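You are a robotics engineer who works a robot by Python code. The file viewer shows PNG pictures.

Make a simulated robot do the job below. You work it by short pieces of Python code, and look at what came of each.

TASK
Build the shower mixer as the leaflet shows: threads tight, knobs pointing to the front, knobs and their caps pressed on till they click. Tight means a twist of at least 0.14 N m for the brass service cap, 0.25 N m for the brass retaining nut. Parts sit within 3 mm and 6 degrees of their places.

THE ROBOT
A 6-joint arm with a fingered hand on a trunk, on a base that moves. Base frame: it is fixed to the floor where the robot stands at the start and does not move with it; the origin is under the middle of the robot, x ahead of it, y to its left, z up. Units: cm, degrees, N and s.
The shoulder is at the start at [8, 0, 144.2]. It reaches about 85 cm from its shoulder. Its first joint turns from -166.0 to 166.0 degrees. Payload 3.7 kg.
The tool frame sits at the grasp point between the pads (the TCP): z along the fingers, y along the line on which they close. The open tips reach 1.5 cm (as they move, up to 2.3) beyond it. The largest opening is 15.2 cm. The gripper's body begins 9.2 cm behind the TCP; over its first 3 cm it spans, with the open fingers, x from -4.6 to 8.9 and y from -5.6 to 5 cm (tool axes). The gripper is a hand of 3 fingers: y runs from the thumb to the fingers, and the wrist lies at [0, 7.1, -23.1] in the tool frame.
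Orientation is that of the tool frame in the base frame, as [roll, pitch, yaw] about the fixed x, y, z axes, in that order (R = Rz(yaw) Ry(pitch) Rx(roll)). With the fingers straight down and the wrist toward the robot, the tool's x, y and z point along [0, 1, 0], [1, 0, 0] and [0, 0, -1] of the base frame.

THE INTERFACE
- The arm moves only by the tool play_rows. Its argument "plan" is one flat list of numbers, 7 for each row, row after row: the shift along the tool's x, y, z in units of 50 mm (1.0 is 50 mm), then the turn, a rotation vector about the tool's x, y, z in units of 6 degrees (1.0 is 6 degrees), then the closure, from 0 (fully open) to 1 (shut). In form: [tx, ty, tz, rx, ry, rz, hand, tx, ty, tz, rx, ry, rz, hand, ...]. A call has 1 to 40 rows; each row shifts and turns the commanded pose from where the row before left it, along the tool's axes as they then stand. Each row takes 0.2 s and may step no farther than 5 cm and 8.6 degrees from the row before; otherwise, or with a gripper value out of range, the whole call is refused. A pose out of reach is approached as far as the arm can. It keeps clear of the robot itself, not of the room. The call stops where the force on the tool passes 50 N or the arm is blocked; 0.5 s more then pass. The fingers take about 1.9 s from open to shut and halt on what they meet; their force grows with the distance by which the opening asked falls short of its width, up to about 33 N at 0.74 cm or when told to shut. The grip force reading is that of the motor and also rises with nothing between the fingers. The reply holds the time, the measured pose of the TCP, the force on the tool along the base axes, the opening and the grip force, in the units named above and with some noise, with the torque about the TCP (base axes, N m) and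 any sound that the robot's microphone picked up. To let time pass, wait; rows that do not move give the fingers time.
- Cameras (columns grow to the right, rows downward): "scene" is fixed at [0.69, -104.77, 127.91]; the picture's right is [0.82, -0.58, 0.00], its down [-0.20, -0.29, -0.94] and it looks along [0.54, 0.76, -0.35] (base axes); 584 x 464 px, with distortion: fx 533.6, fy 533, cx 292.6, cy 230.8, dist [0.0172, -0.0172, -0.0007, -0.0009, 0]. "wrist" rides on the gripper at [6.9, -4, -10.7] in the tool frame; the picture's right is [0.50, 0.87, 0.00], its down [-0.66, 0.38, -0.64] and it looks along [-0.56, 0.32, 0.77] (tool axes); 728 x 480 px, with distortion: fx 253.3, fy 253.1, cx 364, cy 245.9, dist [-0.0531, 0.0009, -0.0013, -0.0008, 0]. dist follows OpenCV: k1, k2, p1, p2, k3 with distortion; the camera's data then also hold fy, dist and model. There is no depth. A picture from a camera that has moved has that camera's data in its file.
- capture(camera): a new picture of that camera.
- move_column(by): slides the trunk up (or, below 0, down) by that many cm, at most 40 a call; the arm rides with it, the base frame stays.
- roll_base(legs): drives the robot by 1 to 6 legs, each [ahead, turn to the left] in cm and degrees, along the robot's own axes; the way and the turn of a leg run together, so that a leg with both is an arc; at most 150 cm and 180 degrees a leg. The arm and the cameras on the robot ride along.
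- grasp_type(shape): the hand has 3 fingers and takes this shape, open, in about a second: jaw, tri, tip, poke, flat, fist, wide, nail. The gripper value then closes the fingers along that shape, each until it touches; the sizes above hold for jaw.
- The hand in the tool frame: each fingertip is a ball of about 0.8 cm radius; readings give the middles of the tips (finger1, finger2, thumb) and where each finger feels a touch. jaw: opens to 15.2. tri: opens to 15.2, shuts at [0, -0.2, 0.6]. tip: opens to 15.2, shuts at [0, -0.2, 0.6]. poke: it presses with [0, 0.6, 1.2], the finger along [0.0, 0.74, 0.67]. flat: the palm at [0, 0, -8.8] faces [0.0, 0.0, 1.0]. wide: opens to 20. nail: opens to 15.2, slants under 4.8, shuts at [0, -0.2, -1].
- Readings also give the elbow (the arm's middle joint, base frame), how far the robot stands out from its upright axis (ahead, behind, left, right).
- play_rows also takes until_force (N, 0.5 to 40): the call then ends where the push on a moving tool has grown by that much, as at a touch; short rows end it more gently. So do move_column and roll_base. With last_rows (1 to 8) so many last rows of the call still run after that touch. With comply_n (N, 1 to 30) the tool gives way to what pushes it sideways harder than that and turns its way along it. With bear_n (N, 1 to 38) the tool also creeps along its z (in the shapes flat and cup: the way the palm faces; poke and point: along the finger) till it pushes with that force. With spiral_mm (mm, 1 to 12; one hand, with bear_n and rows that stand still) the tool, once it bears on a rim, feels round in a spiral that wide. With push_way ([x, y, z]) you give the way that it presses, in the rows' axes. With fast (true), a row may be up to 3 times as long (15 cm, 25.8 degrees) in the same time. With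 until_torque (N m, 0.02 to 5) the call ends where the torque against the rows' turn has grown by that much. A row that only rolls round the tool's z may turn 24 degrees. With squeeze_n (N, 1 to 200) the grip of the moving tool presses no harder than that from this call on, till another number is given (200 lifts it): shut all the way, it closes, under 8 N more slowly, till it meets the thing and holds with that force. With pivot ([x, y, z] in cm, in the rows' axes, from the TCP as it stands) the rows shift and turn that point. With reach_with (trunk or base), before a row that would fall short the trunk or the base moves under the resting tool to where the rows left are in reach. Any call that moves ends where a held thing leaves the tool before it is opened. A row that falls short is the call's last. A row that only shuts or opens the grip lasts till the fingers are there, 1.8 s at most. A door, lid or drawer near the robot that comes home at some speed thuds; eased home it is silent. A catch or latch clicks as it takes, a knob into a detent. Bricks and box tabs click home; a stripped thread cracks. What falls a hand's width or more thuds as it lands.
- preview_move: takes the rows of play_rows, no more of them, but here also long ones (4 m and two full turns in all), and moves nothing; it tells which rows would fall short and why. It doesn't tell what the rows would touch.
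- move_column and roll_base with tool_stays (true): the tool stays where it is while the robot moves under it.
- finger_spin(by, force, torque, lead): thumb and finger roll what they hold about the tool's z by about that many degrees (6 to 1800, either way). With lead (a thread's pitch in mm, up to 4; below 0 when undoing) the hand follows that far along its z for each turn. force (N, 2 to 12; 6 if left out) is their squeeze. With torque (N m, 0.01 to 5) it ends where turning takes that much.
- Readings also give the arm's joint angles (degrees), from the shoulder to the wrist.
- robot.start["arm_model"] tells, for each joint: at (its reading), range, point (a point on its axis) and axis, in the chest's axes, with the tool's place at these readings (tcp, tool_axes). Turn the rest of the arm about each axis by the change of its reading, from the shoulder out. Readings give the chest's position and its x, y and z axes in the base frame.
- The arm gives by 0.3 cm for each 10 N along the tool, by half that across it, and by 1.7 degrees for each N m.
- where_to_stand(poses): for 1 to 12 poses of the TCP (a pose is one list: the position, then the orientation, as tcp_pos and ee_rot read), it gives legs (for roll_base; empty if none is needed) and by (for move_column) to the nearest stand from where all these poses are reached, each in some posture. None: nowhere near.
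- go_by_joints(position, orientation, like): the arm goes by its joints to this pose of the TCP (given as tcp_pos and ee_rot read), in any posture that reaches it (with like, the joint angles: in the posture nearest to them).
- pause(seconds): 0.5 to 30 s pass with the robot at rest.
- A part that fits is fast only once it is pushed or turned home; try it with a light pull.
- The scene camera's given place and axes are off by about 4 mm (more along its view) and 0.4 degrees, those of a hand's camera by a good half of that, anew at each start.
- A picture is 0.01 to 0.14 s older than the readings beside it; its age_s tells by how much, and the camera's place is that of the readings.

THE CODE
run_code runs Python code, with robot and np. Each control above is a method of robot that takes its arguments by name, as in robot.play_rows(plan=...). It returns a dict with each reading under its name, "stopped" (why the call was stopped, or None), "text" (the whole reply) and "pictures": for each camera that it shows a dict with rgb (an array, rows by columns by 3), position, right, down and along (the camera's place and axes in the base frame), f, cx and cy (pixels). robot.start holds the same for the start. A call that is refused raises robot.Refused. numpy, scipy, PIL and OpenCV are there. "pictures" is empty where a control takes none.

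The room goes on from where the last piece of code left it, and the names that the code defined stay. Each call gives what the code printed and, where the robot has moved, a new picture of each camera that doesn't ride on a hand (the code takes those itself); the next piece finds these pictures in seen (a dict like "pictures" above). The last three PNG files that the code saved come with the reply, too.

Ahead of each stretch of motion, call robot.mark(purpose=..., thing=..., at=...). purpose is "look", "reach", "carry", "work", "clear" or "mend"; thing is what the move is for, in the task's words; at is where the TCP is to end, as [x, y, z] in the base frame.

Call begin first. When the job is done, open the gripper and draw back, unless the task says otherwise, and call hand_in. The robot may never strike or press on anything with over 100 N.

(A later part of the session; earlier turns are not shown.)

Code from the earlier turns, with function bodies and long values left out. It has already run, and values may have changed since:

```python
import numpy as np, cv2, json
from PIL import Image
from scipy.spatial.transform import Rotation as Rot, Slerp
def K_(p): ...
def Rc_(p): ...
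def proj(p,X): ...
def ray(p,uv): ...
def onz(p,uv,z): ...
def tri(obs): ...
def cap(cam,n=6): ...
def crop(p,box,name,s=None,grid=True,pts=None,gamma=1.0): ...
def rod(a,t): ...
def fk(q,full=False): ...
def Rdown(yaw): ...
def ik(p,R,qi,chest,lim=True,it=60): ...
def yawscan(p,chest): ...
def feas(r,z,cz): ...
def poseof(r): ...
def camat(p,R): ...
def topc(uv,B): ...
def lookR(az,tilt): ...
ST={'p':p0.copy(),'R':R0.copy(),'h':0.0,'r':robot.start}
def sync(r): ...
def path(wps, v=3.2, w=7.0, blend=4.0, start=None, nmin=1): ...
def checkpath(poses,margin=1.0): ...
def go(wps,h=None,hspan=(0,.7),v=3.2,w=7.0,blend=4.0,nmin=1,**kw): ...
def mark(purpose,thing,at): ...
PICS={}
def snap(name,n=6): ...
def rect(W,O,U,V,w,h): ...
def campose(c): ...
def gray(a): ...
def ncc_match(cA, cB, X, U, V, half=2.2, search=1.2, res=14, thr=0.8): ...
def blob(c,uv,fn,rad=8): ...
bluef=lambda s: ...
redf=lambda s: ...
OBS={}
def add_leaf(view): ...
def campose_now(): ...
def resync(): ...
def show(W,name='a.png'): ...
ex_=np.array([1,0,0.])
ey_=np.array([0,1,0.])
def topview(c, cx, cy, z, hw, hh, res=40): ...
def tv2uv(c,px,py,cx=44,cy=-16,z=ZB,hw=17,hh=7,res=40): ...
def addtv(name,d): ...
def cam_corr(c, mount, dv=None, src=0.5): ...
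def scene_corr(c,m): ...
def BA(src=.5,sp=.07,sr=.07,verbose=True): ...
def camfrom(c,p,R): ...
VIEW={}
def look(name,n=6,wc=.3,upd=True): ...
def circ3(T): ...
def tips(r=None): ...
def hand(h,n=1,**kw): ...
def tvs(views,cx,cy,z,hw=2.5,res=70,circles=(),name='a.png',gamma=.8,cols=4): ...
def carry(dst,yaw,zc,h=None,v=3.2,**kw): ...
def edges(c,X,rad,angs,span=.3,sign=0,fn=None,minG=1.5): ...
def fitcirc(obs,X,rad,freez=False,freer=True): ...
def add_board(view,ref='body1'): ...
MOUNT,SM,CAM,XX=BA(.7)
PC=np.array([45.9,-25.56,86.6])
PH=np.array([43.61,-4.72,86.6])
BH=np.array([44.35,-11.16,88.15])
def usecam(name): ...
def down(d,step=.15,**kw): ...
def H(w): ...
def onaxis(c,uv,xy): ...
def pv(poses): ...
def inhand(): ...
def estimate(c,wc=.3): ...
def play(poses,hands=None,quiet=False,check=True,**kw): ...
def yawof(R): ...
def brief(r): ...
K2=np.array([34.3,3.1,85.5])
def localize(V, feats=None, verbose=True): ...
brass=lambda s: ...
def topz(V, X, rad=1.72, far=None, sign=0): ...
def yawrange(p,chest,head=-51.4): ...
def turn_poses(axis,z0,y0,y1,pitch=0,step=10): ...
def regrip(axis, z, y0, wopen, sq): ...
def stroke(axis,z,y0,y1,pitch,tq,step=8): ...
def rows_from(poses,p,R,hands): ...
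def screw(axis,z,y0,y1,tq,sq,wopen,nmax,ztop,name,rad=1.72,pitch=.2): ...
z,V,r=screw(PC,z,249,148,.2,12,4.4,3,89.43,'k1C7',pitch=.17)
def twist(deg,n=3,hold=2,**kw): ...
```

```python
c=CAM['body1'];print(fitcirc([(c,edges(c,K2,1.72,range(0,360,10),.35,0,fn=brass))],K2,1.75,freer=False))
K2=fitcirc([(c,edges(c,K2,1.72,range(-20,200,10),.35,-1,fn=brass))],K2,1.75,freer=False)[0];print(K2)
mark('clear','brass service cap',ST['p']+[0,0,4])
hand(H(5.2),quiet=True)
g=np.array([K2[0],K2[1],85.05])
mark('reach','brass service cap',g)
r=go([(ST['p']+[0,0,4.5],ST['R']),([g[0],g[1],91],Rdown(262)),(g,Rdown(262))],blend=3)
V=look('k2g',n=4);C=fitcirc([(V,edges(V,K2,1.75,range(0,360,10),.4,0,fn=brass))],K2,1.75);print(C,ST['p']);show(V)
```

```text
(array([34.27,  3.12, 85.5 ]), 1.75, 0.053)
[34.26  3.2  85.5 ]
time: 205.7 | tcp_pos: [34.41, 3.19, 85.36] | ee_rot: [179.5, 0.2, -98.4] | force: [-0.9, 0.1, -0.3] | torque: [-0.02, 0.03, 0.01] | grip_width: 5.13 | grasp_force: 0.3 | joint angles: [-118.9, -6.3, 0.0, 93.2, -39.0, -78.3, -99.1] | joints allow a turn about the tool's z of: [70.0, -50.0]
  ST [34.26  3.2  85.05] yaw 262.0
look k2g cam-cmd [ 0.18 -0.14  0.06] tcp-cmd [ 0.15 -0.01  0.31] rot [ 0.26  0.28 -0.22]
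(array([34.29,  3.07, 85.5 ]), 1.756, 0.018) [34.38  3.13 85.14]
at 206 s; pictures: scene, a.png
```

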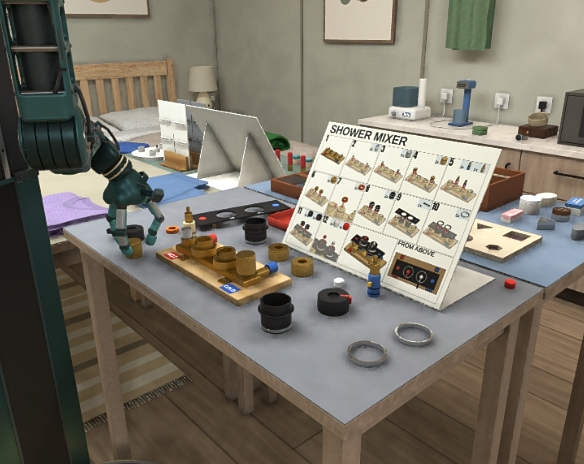

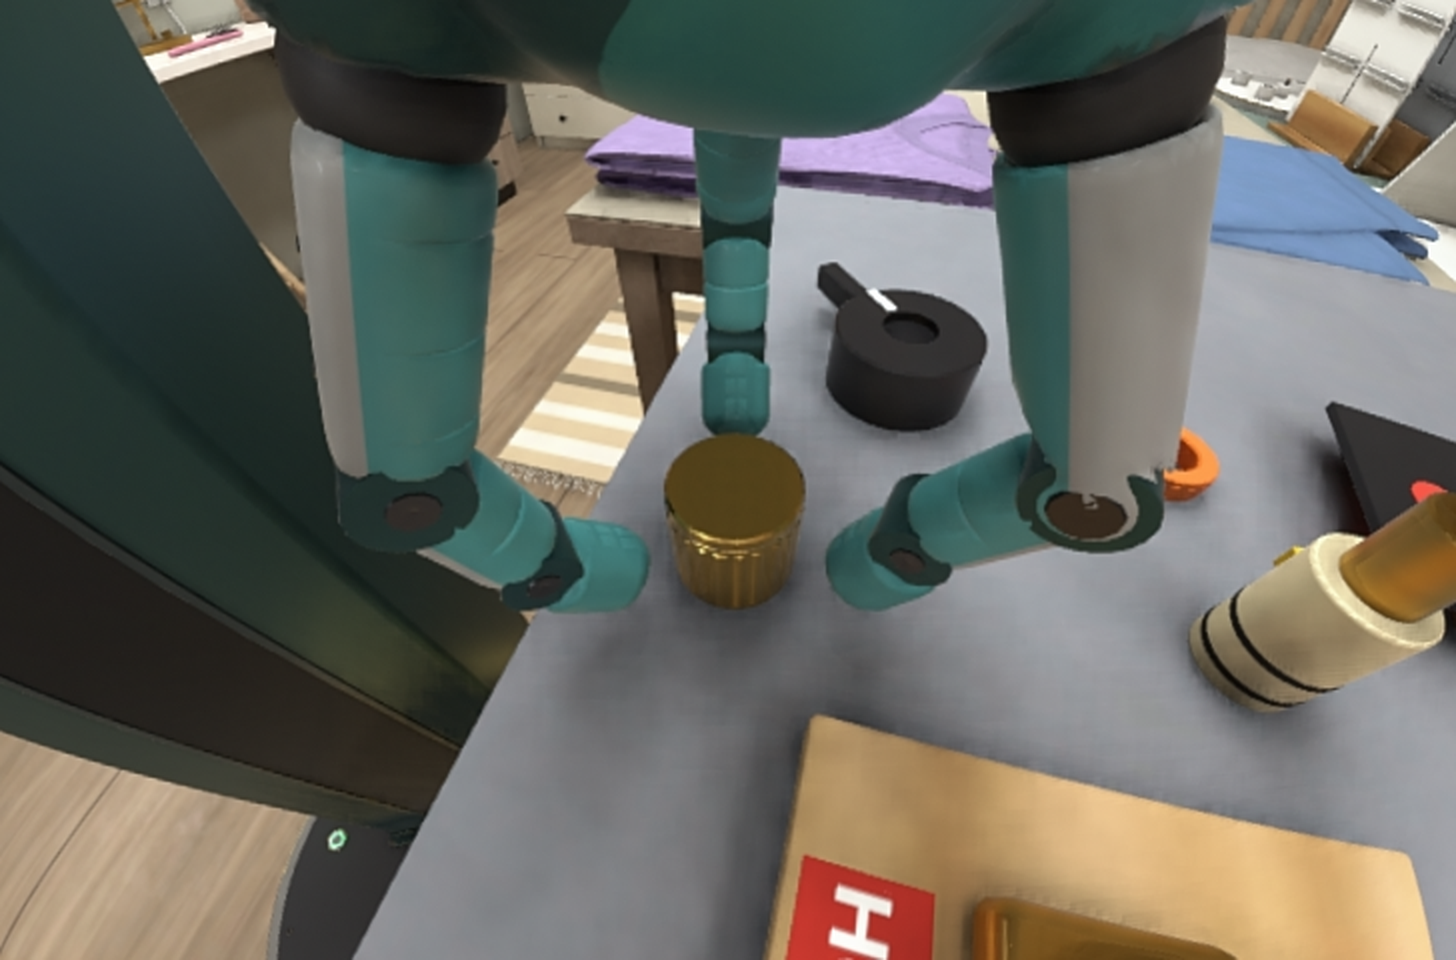

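```python
r=hand(1,squeeze_n=12);tips()
V=look('k2c',n=4)
o1=fitcirc([(V,edges(V,K2,1.75,range(0,360,10),.3,0,fn=brass))],K2,1.75)[0]-ST['p'];print(o1,inhand())
offT=ST['R'].T@((o1+inhand())/2*[1,1,0])
R=Rdown(289);p=np.array([PH[0],PH[1],92.7])-R@offT
mark('carry','brass service cap',p)
r=carry(p,R,93.5,blend=2.5);tips()
V=look('k2H');crop(V,(290,120,430,290),'a.png',gamma=.8);d=localize(V);show(V,'b.png')
```

```text
time: 207.0 | tcp_pos: [34.4, 3.19, 85.39] | ee_rot: [179.6, 0.2, -98.4] | force: [-0.1, -0.2, 0.7] | mean force: [-0.13, 0.07, 0.08] | torque: [-0.02, 0.0, 0.02] | grip_width: 3.0 | grasp_force: 8.5 | touch: [[1.56, 1.02, 0.56], [-1.57, 0.81, 0.55], [0.03, -1.7, 0.59]] | joint angles: [-118.9, -6.3, 0.0, 93.3, -39.0, -78.4, -99.1] | joints allow a turn about the tool's z of: [70.0, -50.0]
  ST [34.38  3.13 85.14] yaw 261.8
tips [[2.09, 1.19, 0.6], [-2.03, 1.02, 0.57], [0.06, -2.31, 0.65]] centre [0.07 0.02] dia 3.06
look k2c cam-cmd [ 0.05 -0.05  0.  ] tcp-cmd [0.02 0.06 0.25] rot [ 0.08  0.06 -0.07]
[-0.1  -0.16  0.31] [-0.08 -0.06  0.  ]
time: 209.1 | tcp_pos: [43.74, -4.44, 92.91] | ee_rot: [-180.0, -0.2, -71.0] | force: [0.1, 0.4, -0.9] | torque: [-0.04, -0.02, 0.01] | grip_width: 3.16 | grasp_force: 7.9 | touch: [[1.55, 0.95, 0.57], [-1.49, 0.79, 0.54], [0.05, -1.67, 0.64]] | joint angles: [-85.6, -11.1, 0.0, 114.1, -10.8, -64.5, -163.8] | joints allow a turn about the tool's z of: [90.0, 0.0]
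  ST [43.64 -4.58 92.7 ] yaw 289.0
tips [[2.09, 1.19, 0.6], [-1.86, 1.09, 0.61], [0.06, -2.31, 0.65]] centre [ 0.14 -0.02] dia 2.98
look k2H cam-cmd [-0.06 -0.01  0.17] tcp-cmd [0.1  0.14 0.21] rot [-0.11  0.02 -0.01]
localize []
at 209 s; pictures: scene, a.png, b.png
```

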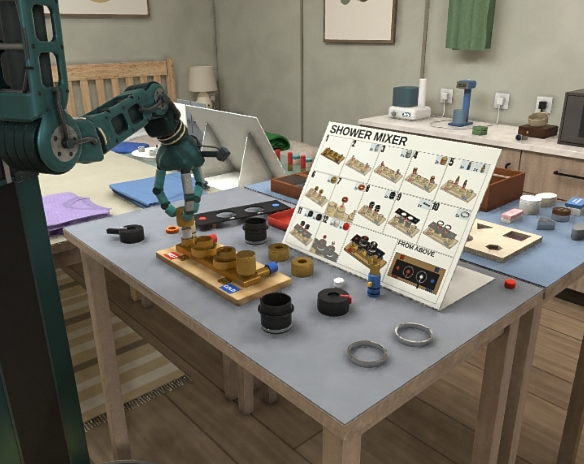

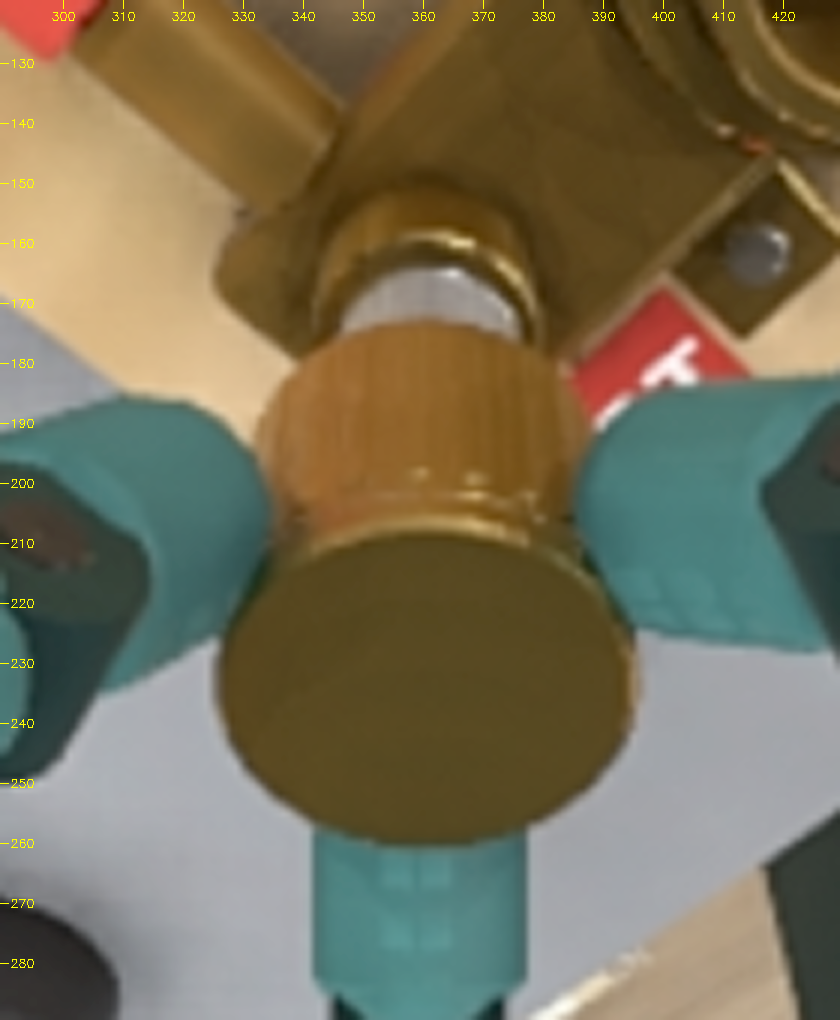

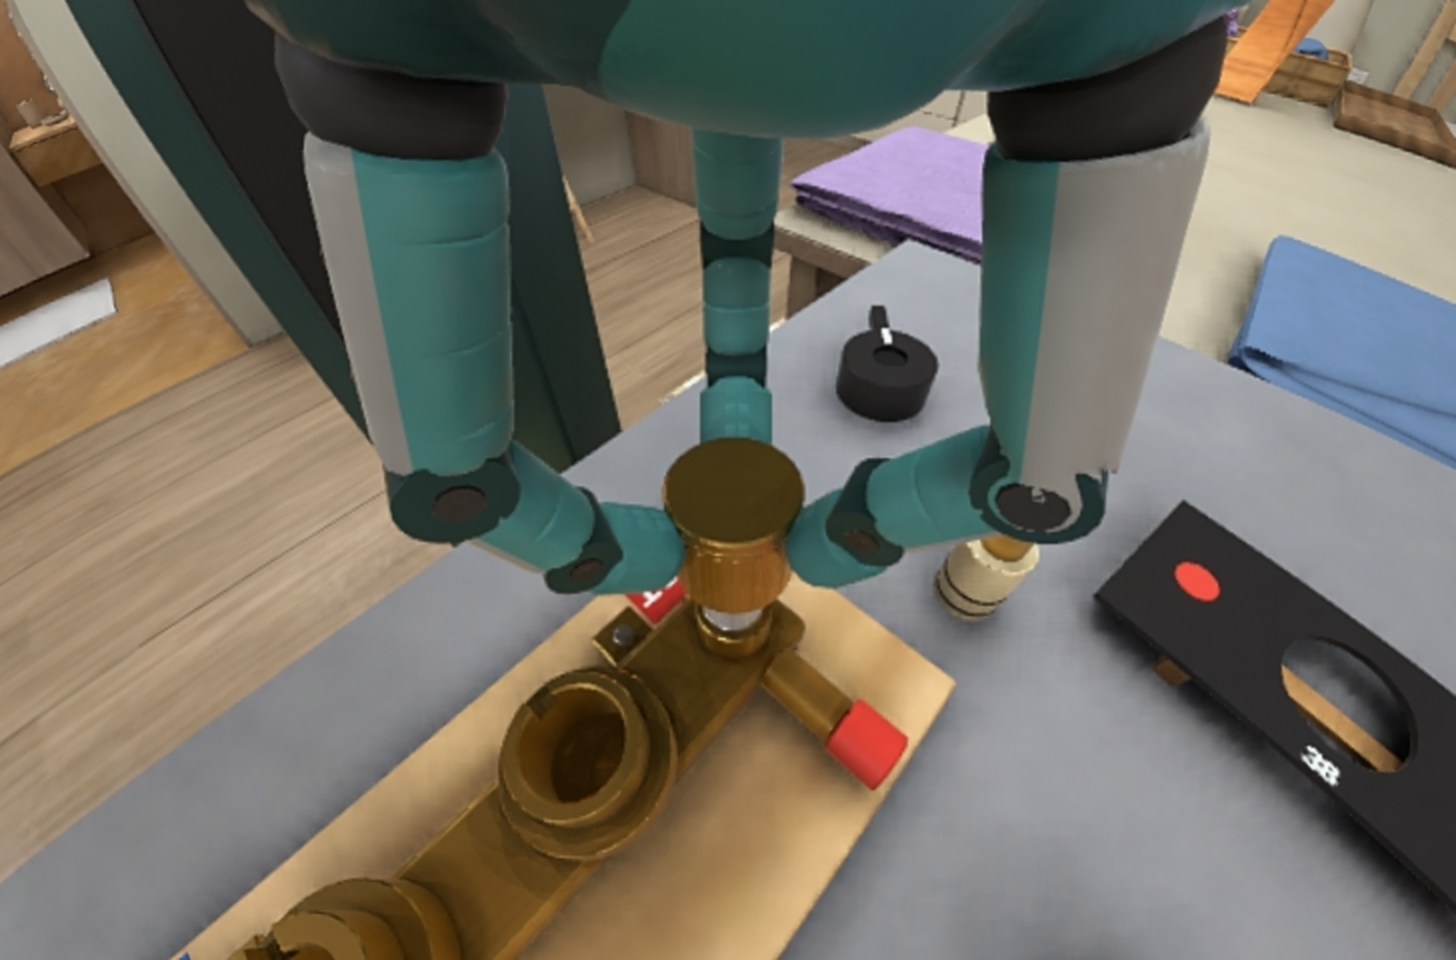

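```python
# more board features
for n,(px,py) in {'hot1':(170,405),'hot2':(318,389),'hot3':(329,490),'hot4':(181,506)}.items():
    OBS[n]={'body1':tv2uv(PICS['body1'],px,py)}; XX[n]=onz(CAM['body1'],OBS[n]['body1'],83.6)
FE=('cold1','cold2','cold3','cold4','coldc','hotc','brdFR','hot1','hot2','hot3','hot4')
def localize(V,feats=FE,verbose=True):
    ob=[]
    for n in feats:
        X=onz(CAM['body1'],OBS[n]['body1'],XX[n][2])
        m=ncc_match(CAM['body1'],V,X,ex_,ey_,half=1.3 if n[-1]=='c' else .6,search=.5,res=30,thr=.85)
        if m is not None: ob.append((n,(X-onz(V,m[0],X[2]))[:2]))
    if verbose: print('localize',ob)
    return np.r_[np.median([o[1] for o in ob],0),0] if ob else np.zeros(3)
d=localize(V)
C=fitcirc([(V,edges(V,BH,1.42,range(-150,165,8),.25,1))],BH,1.42);print(C,BH-C[0])
c=VIEW['cvH'];C2=fitcirc([(c,edges(c,BH,1.45,range(-150,165,8),.25,0))],BH,1.42);print(C2)
tvs([V,'cvH'],*BH,circles=[(BH[0],BH[1],1.42),(BH[0],BH[1],1.85)],res=140);
```

```text
localize []
(array([ 44.4 , -11.22,  88.15]), 1.434, 0.004) [-0.05  0.06  0.  ]
(array([ 44.34, -11.17,  88.15]), 1.42, 0.014)
at 209 s; pictures: a.png
```

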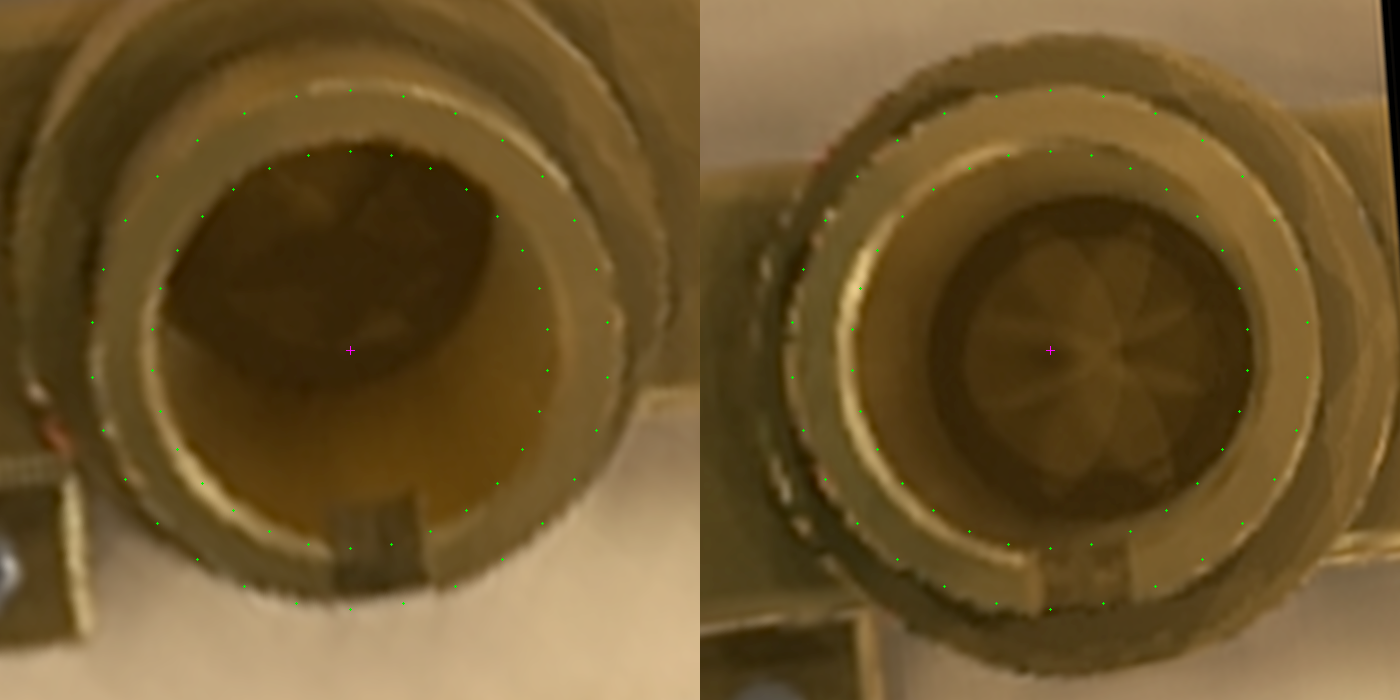

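```python
ST['p']=ST['p']+[-.05,.06,0]
R=Rdown(289);t=np.array([PH[0],PH[1],0])-R@offT
mark('carry','brass service cap',[t[0],t[1],89.3])
r=go([([t[0],t[1],91.6],R),([t[0],t[1],88.7],R)],v=.5,blend=.3,until_force=4)
def first_stroke(axis,offT,y0,y1,pitch,tq,press=.05):
    ps=[(p-R@offT,R) for p,R in turn_poses(axis,ST['p'][2]-press,y0,y1,pitch,8)]
    r=play(ps,until_torque=tq); return r
if 89.0<ST['p'][2]<89.6:
    mark('work','brass service cap',[PH[0],PH[1],88.7])
    r=first_stroke(PH,offT,289,190,.17,.2)
V=look('k2H2',n=4,upd=False);crop(V,(290,120,430,290),'a.png',gamma=.8);dd=localize(V);print(topz(V,np.array([PH[0],PH[1],89.75])-dd,sign=-1))
```

```text
time: 211.5 | tcp_pos: [43.72, -4.51, 89.5] | ee_rot: [-180.0, -0.2, -71.1] | force: [-0.5, -0.9, 0.1] | torque: [0.05, 0.04, 0.05] | grip_width: 3.12 | grasp_force: 9.5 | touch: [[1.6, 0.93, 0.55], [-1.52, 0.75, 0.59], [-0.02, -1.68, 0.62]] | joint angles: [-85.4, -11.2, 0.0, 106.9, -11.5, -57.3, -162.3] | joints allow a turn about the tool's z of: [100.0, 0.0] | stopped in row 9: the force on the tool changed by as much as was asked; the commanded pose now lies on the row's line, as far along as the tool got
  ST [43.64 -4.58 89.42] yaw 289.0
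time: 214.9 | tcp_pos: [43.69, -4.69, 89.59] | ee_rot: [-179.5, 0.0, -169.9] | force: [-0.1, 0.7, 0.7] | torque: [0.01, -0.03, 0.08] | grip_width: 3.01 | grasp_force: 8.1 | touch: [[1.58, 0.99, 0.47], [-1.54, 0.82, 0.62], [-0.02, -1.75, 0.59]] | joint angles: [-93.1, 5.7, 0.0, 88.6, -37.0, -113.2, -67.8] | joints allow a turn about the tool's z of: [0.0, -100.0]
  ST [43.75 -4.77 89.32] yaw 190.0
look k2H2 cam-cmd [-0.02  0.07  0.11] tcp-cmd [-0.06  0.08  0.27] rot [-0.23 -0.06  0.1 ]
localize [('hotc', array([ 0.06, -0.03])), ('hot1', array([ 0.05, -0.01])), ('hot2', array([ 0.03, -0.03])), ('hot3', array([ 0.09, -0.05])), ('hot4', array([ 0.07, -0.03]))]
89.82803270053867
at 215 s; pictures: scene, a.png
```

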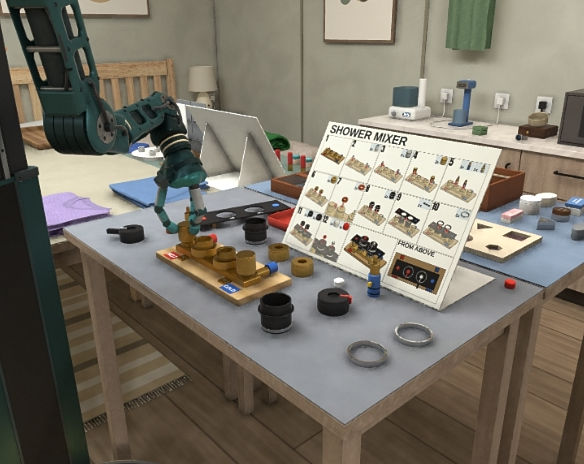

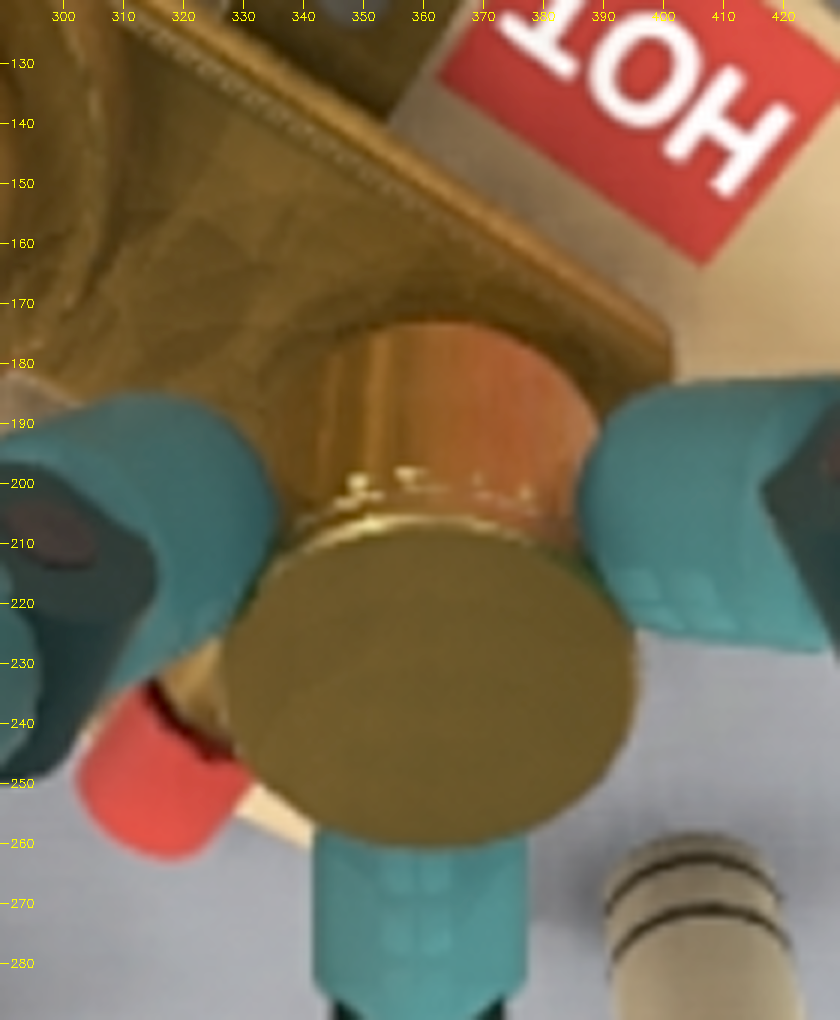

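```python
ST['p']=V['tool'][0]+dd; ST['R']=V['tool'][1]
def screw(axis,z,y0,y1,tq,sq,wopen,nmax,ztop,name,rad=1.72,pitch=.16,step=8,topfn=None):
    for i in range(nmax):
        r=regrip(axis,z,y0,wopen,sq)
        r=stroke(axis,z,y0,y1,pitch if step<=8 else 0,tq,step); dz=pitch*(y0-y1)/360; z-=dz; ztop-=dz
        c=snap(name,3); p,R=estimate(c,.4); V=VIEW[name]=camfrom(c,p,R); dd=localize(V,verbose=False)
        try: print('   top',round((topfn or topz)(V,np.array([axis[0],axis[1],ztop])-dd,rad,sign=-1),2),'pose err',p+dd-ST['p'])
        except Exception as e: print('   top ?',e)
        if r['stopped'] or 'sound' in r['text'] or abs(r['torque'][2])>tq*.7 or np.linalg.norm(r['force'])>9: print(brief(r));break
    return z,V,r
mark('work','brass service cap',[PH[0],PH[1],88.6])
z,V,r=screw(PH,88.9,290,190,.2,12,4.4,4,89.8,'k2H3',step=12)
crop(V,(290,120,430,290),'a.png',gamma=.8);
```

```text
t 222.3 yaw 189.5 z 88.92 F [1.3, 2.3, -0.1] T [-0.02, 0.01, 0.04] grip 11.8 3.05 None []
   top 89.84 pose err [ 0.05 -0.01 -0.06]
t 230.6 yaw 190.0 z 88.85 F [-0.8, 0.0, -1.5] T [0.0, 0.0, 0.03] grip 12.3 3.19 None []
   top 89.75 pose err [ 0.04 -0.04 -0.09]
t 238.3 yaw 189.8 z 88.88 F [1.7, 2.7, 0.7] T [0.02, 0.02, 0.02] grip 12.3 3.25 None []
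   top 89.73 pose err [ 0.05  0.04 -0.07]
t 245.5 yaw 189.9 z 88.76 F [1.4, 4.0, -0.1] T [0.01, 0.0, 0.04] grip 11.9 3.22 None []
   top 89.71 pose err [ 0.06  0.08 -0.03]
at 245 s; pictures: scene, a.png
```

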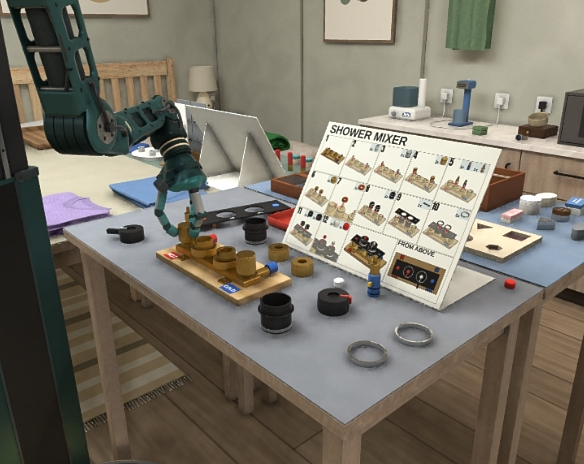

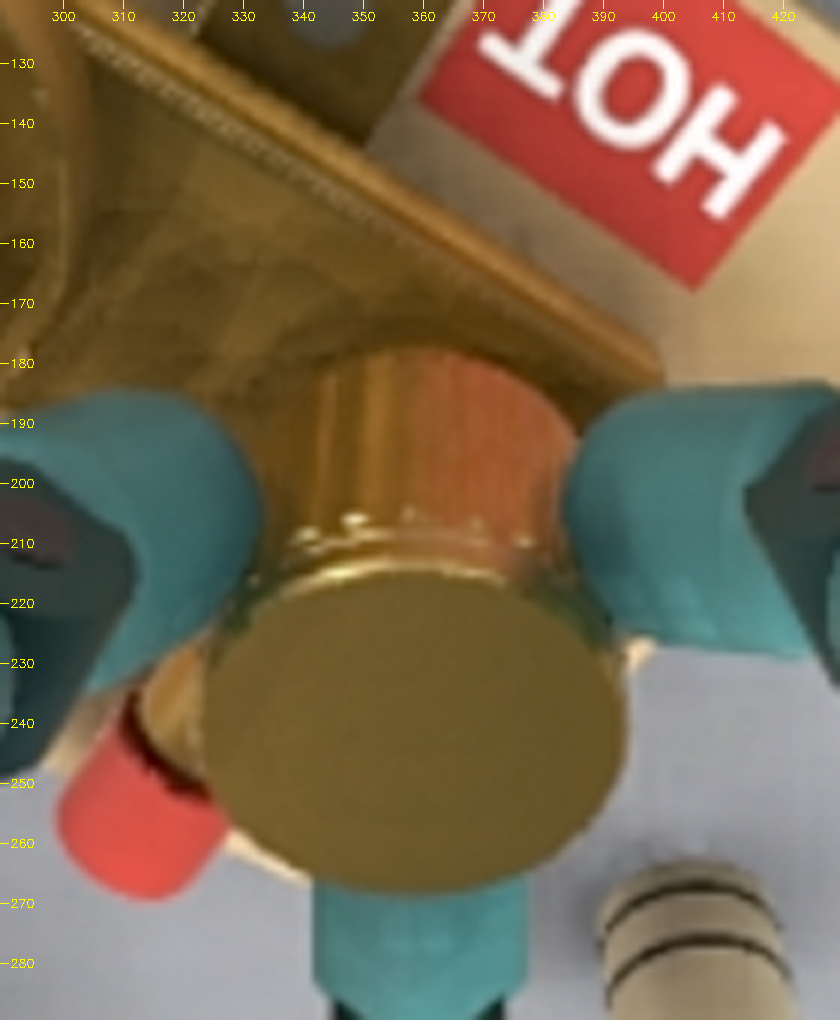

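```python
ST['p']=ST['p']+[0,0,0]
z,V,r=screw(PH,z,290,190,.2,12,4.4,4,89.68,'k2H3',step=12)
if not r['stopped']: z,V,r=screw(PH,z,290,190,.2,12,4.4,4,89.5,'k2H3',step=8)
crop(V,(290,120,430,290),'a.png',gamma=.8);
```

```text
t 253.3 yaw 189.6 z 88.79 F [1.3, 2.8, 0.4] T [0.06, -0.03, 0.02] grip 12.2 3.26 None []
   top 89.69 pose err [0.03 0.03 0.03]
t 260.4 yaw 189.6 z 88.72 F [-0.2, 2.9, -0.2] T [0.02, 0.03, -0.01] grip 11.8 3.39 None []
   top 89.62 pose err [-0.01  0.04 -0.03]
t 267.5 yaw 189.5 z 88.63 F [1.3, 2.5, 0.0] T [0.01, -0.03, 0.03] grip 12.0 3.1 None []
   top 89.53 pose err [-0.01  0.06 -0.09]
t 274.8 yaw 189.8 z 88.6 F [0.0, 0.7, 0.0] T [-0.05, -0.02, 0.02] grip 8.9 3.22 None []
   top 89.56 pose err [-0.04 -0.02  0.02]
t 282.8 yaw 189.7 z 88.59 F [0.6, 1.5, -0.6] T [0.04, -0.02, 0.04] grip 11.6 3.2 None []
   top 89.53 pose err [-0.01 -0.03  0.03]
t 290.5 yaw 202.8 z 88.53 F [1.0, 0.3, -0.4] T [-0.05, -0.03, -0.1] grip 11.4 3.05 stopped in row 13: the torque grew by the amount asked; the commanded pose is now the measured one []
   top 89.45 pose err [-0.02 -0.13  0.  ]
time: 290.5 | tcp_pos: [43.65, -4.57, 88.53] | ee_rot: [179.8, 0.4, -157.2] | force: [1.0, 0.3, -0.4] | torque: [-0.05, -0.03, -0.1] | grip_width: 3.05 | grasp_force: 11.4 | touch: [[1.45, 0.88, 0.66], [-1.61, 0.93, 0.5], [-0.03, -1.71, 0.62]] | joint angles: [-94.4, 2.8, 0.0, 90.1, -38.6, -104.6, -76.1] | joints allow a turn about the tool's z of: [20.0, -90.0] | stopped in row 13: the torque grew by the amount asked; the commanded pose is now the measured one
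at 291 s; pictures: scene, a.png
```

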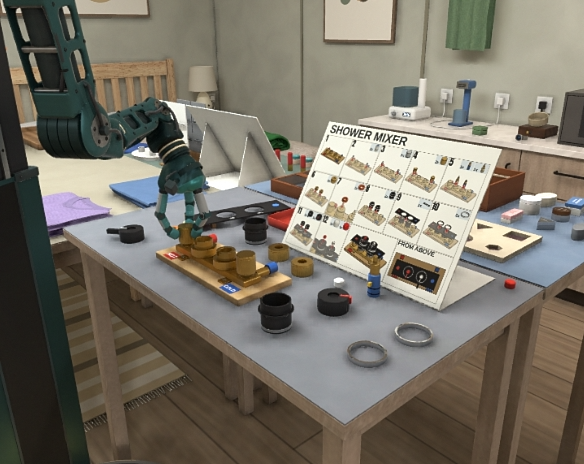

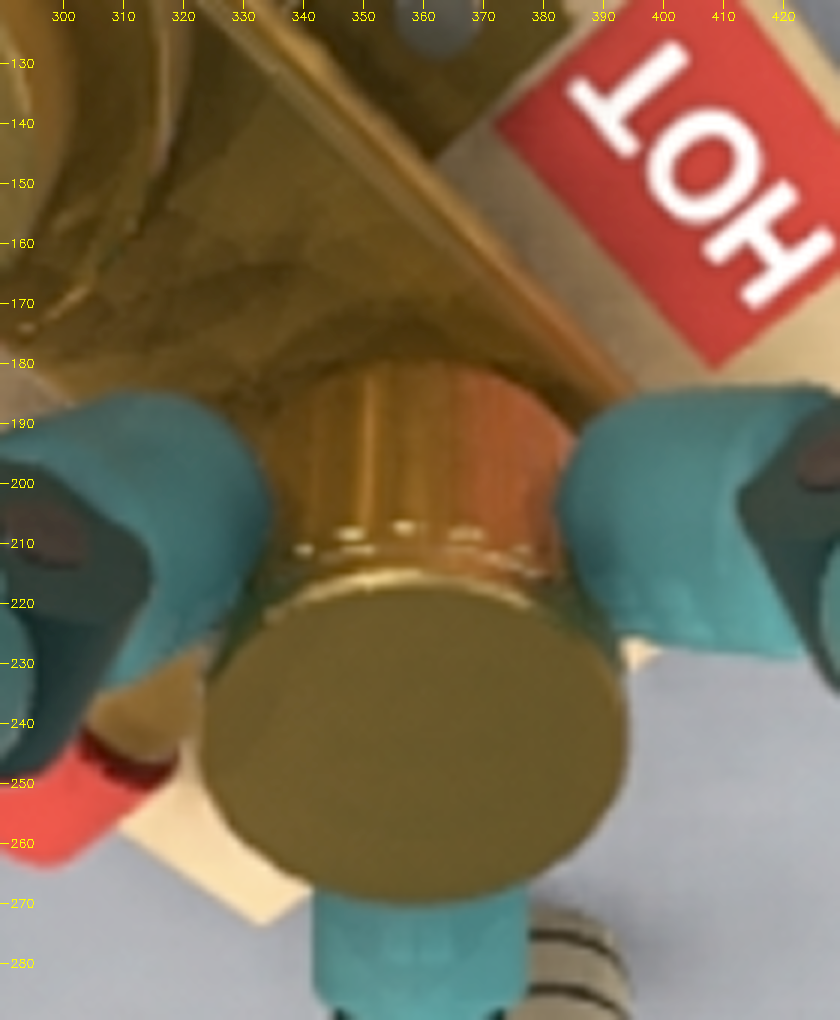

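```python
r=twist(3)
o=[tvs(['cvH','k2g','k2H','cvC'],48.2,3.9,86.3,name=None,hw=3.5,res=50),tvs(['k1h','cv2h','base1','S'],63.3,-41.4,86.3,name=None,hw=3.5,res=50)]
Image.fromarray(np.vstack(o)).save('a.png')
ims=[]
for v,X in(('cvH',[48.2,3.9,85.5]),('k2g',[48.2,3.9,85.5]),('k1h',[63.3,-41.4,85.5]),('cv2h',[63.3,-41.4,85.5])):
    c=CAM.get(v,VIEW.get(v)); u=proj(c,X)[0]; h=70 if v=='k2g' else 45
    im=crop(c,(u[0]-h,u[1]-h,u[0]+h,u[1]+h),None,s=7 if h==45 else 5); z_=np.zeros((700,700,3),np.uint8); z_[:im.shape[0],:im.shape[1]]=im; ims.append(z_)
Image.fromarray(np.vstack([np.hstack(ims[:2]),np.hstack(ims[2:])])).save('b.png')
```

```text
twist 3 yaw 200.0 cmd 199.9 T [-0.05, -0.03, 0.17] F [0.38, 1.31, -0.13] 11.7 None []
at 292 s; pictures: scene, a.png, b.png
```

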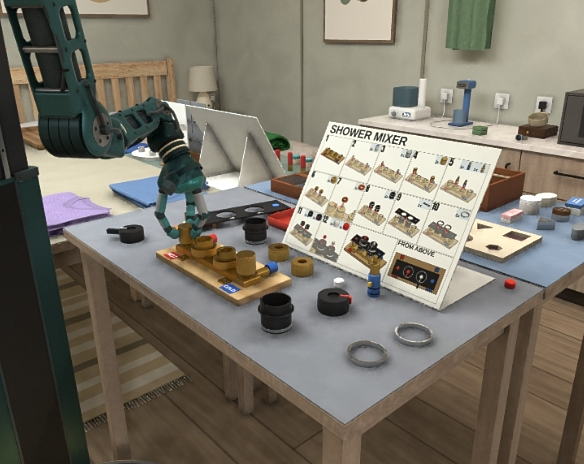

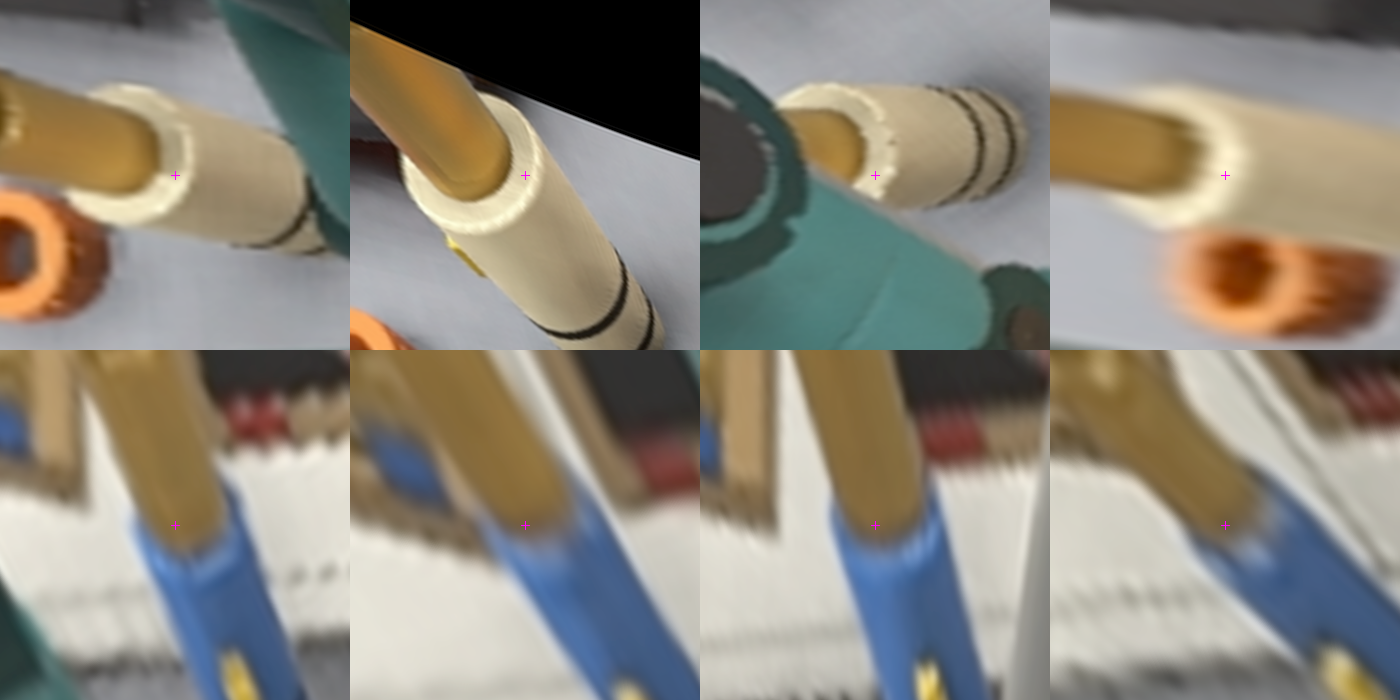

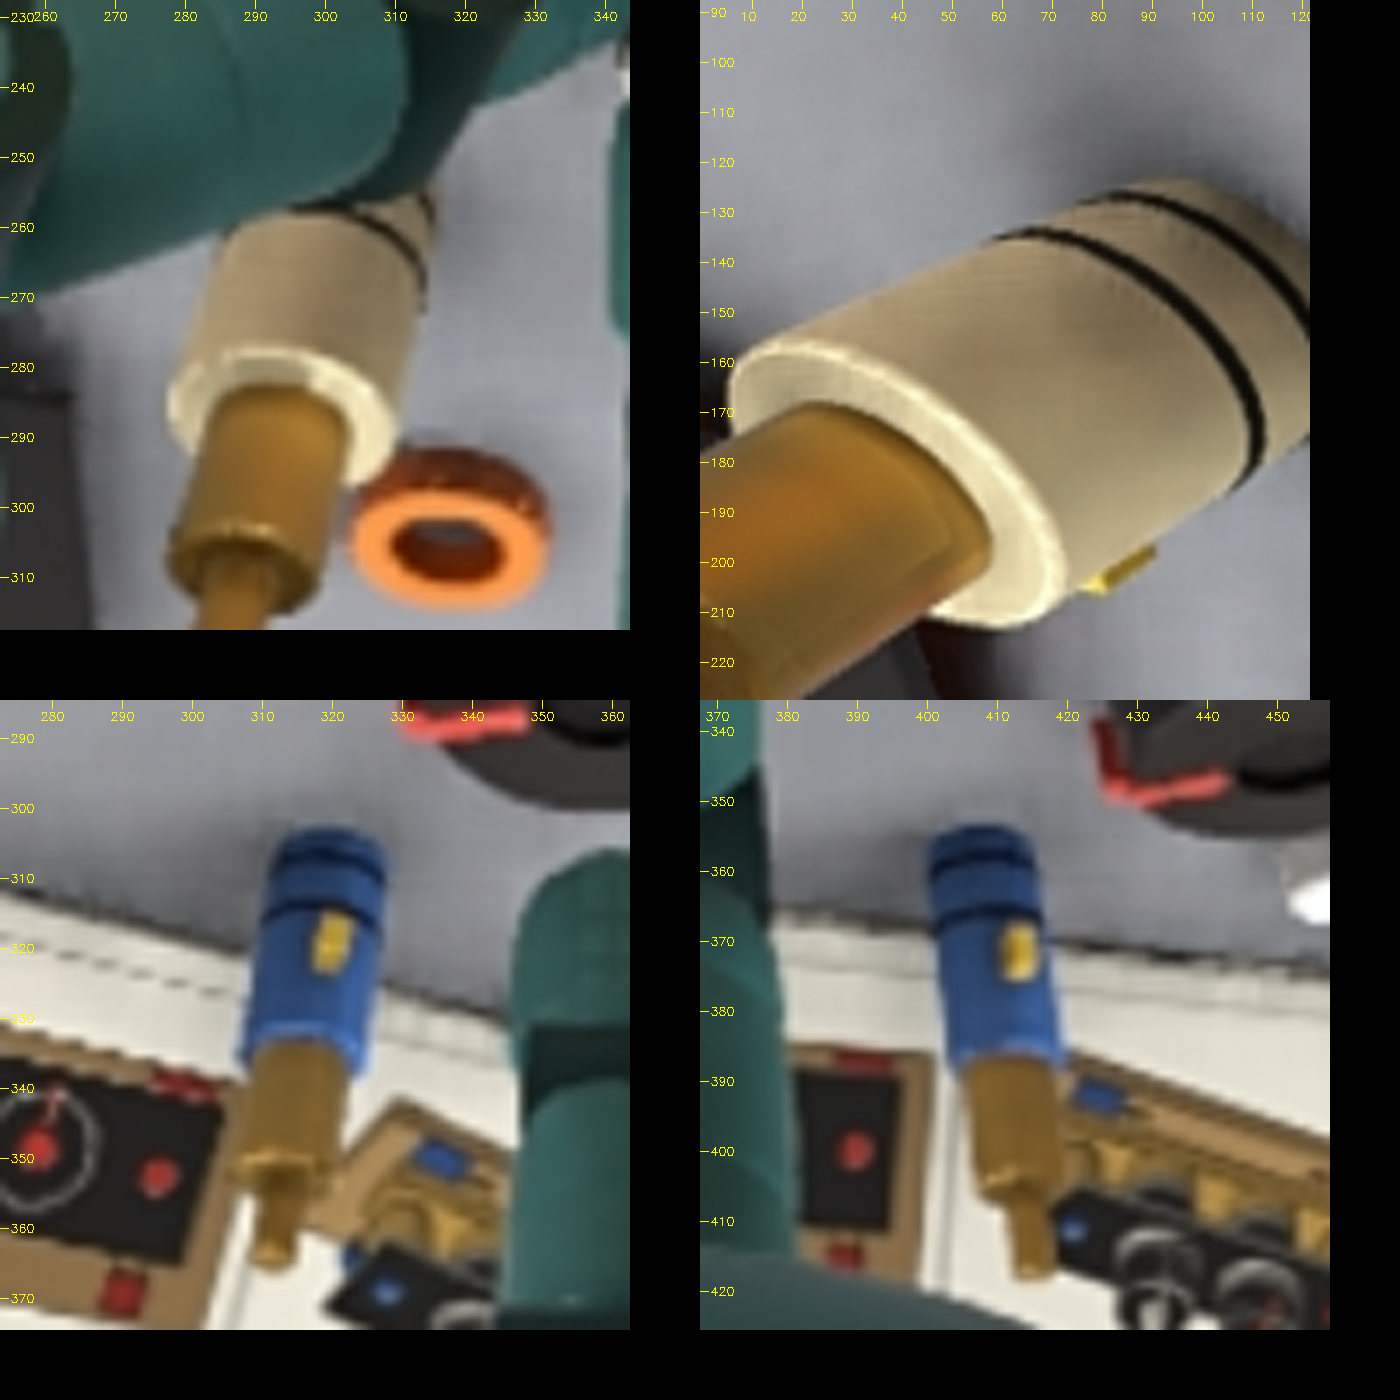

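```python
r=twist(1,n=1)
def G(v): return CAM[v] if v in CAM else VIEW[v]
def ring(X,z,rad,n=40):
    a=np.linspace(0,2*np.pi,n,endpoint=False); return np.c_[X[0]+rad*np.cos(a),X[1]+rad*np.sin(a),np.full(n,z)]
def keybox(X,az,r0,r1,w,z0,z1):
    e=np.array([np.cos(np.radians(az)),np.sin(np.radians(az)),0]);f=np.array([-e[1],e[0],0])
    return np.array([[X[0],X[1],z]+e*rr+f*s*w/2 for z in(z0,z1) for rr in(r0,r1) for s in(-1,1)])
def overlay(views,pts,ctr,h=45,name='a.png',cols=3,gamma=1.0,size=460):
    ims=[]
    for v in views:
        c=G(v) if isinstance(v,str) else v; q=proj(c,pts); u=(q.min(0)+q.max(0))/2; hh=int(max(q.max(0)-q.min(0))/2*1.15)+3
        M=np.array([[size/2/hh,0,size/2-u[0]*size/2/hh],[0,size/2/hh,size/2-u[1]*size/2/hh]])
        im=cv2.warpAffine(c['rgb'],M,(size,size),flags=cv2.INTER_CUBIC); im=np.ascontiguousarray((255*(im/255.)**gamma).astype(np.uint8))
        for p_ in q@M[:,:2].T+M[:,2]: cv2.circle(im,(int(round(p_[0])),int(round(p_[1]))),1,(255,0,255) ,-1)
        cv2.putText(im,v if isinstance(v,str) else '',(5,15),0,.5,(255,255,0),1); ims.append(im)
    while len(ims)%cols: ims.append(ims[0]*0)
    Image.fromarray(np.vstack([np.hstack(ims[i:i+cols]) for i in range(0,len(ims),cols)])).save(name)
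WC=np.array([48.62,4.87,86.35]);BU=np.array([63.2,-41.65,86.35])
def cartpts(X,rb,az,z0=82.0): return np.r_[ring(X,z0,rb),ring(X,z0+4.35,rb),ring(X,z0+6.8,.87),ring(X,z0+8.5,.4,16),keybox(X,az,rb,rb+.4,.5,z0+2.3,z0+3.1)]
overlay(['cvH','k2g','k2H','cvC','k2H3','S'],cartpts(WC,1.37,105),WC,name='a.png')
overlay(['k1h','cv2h','base1','S','start','leaf'],cartpts(BU,1.15,185),BU,name='b.png')
```

```text
twist 1 yaw 199.3 cmd 198.9 T [-0.03, 0.0, 0.22] F [0.64, 0.65, 0.13] 12.3 None []
at 293 s; pictures: scene, a.png, b.png
```

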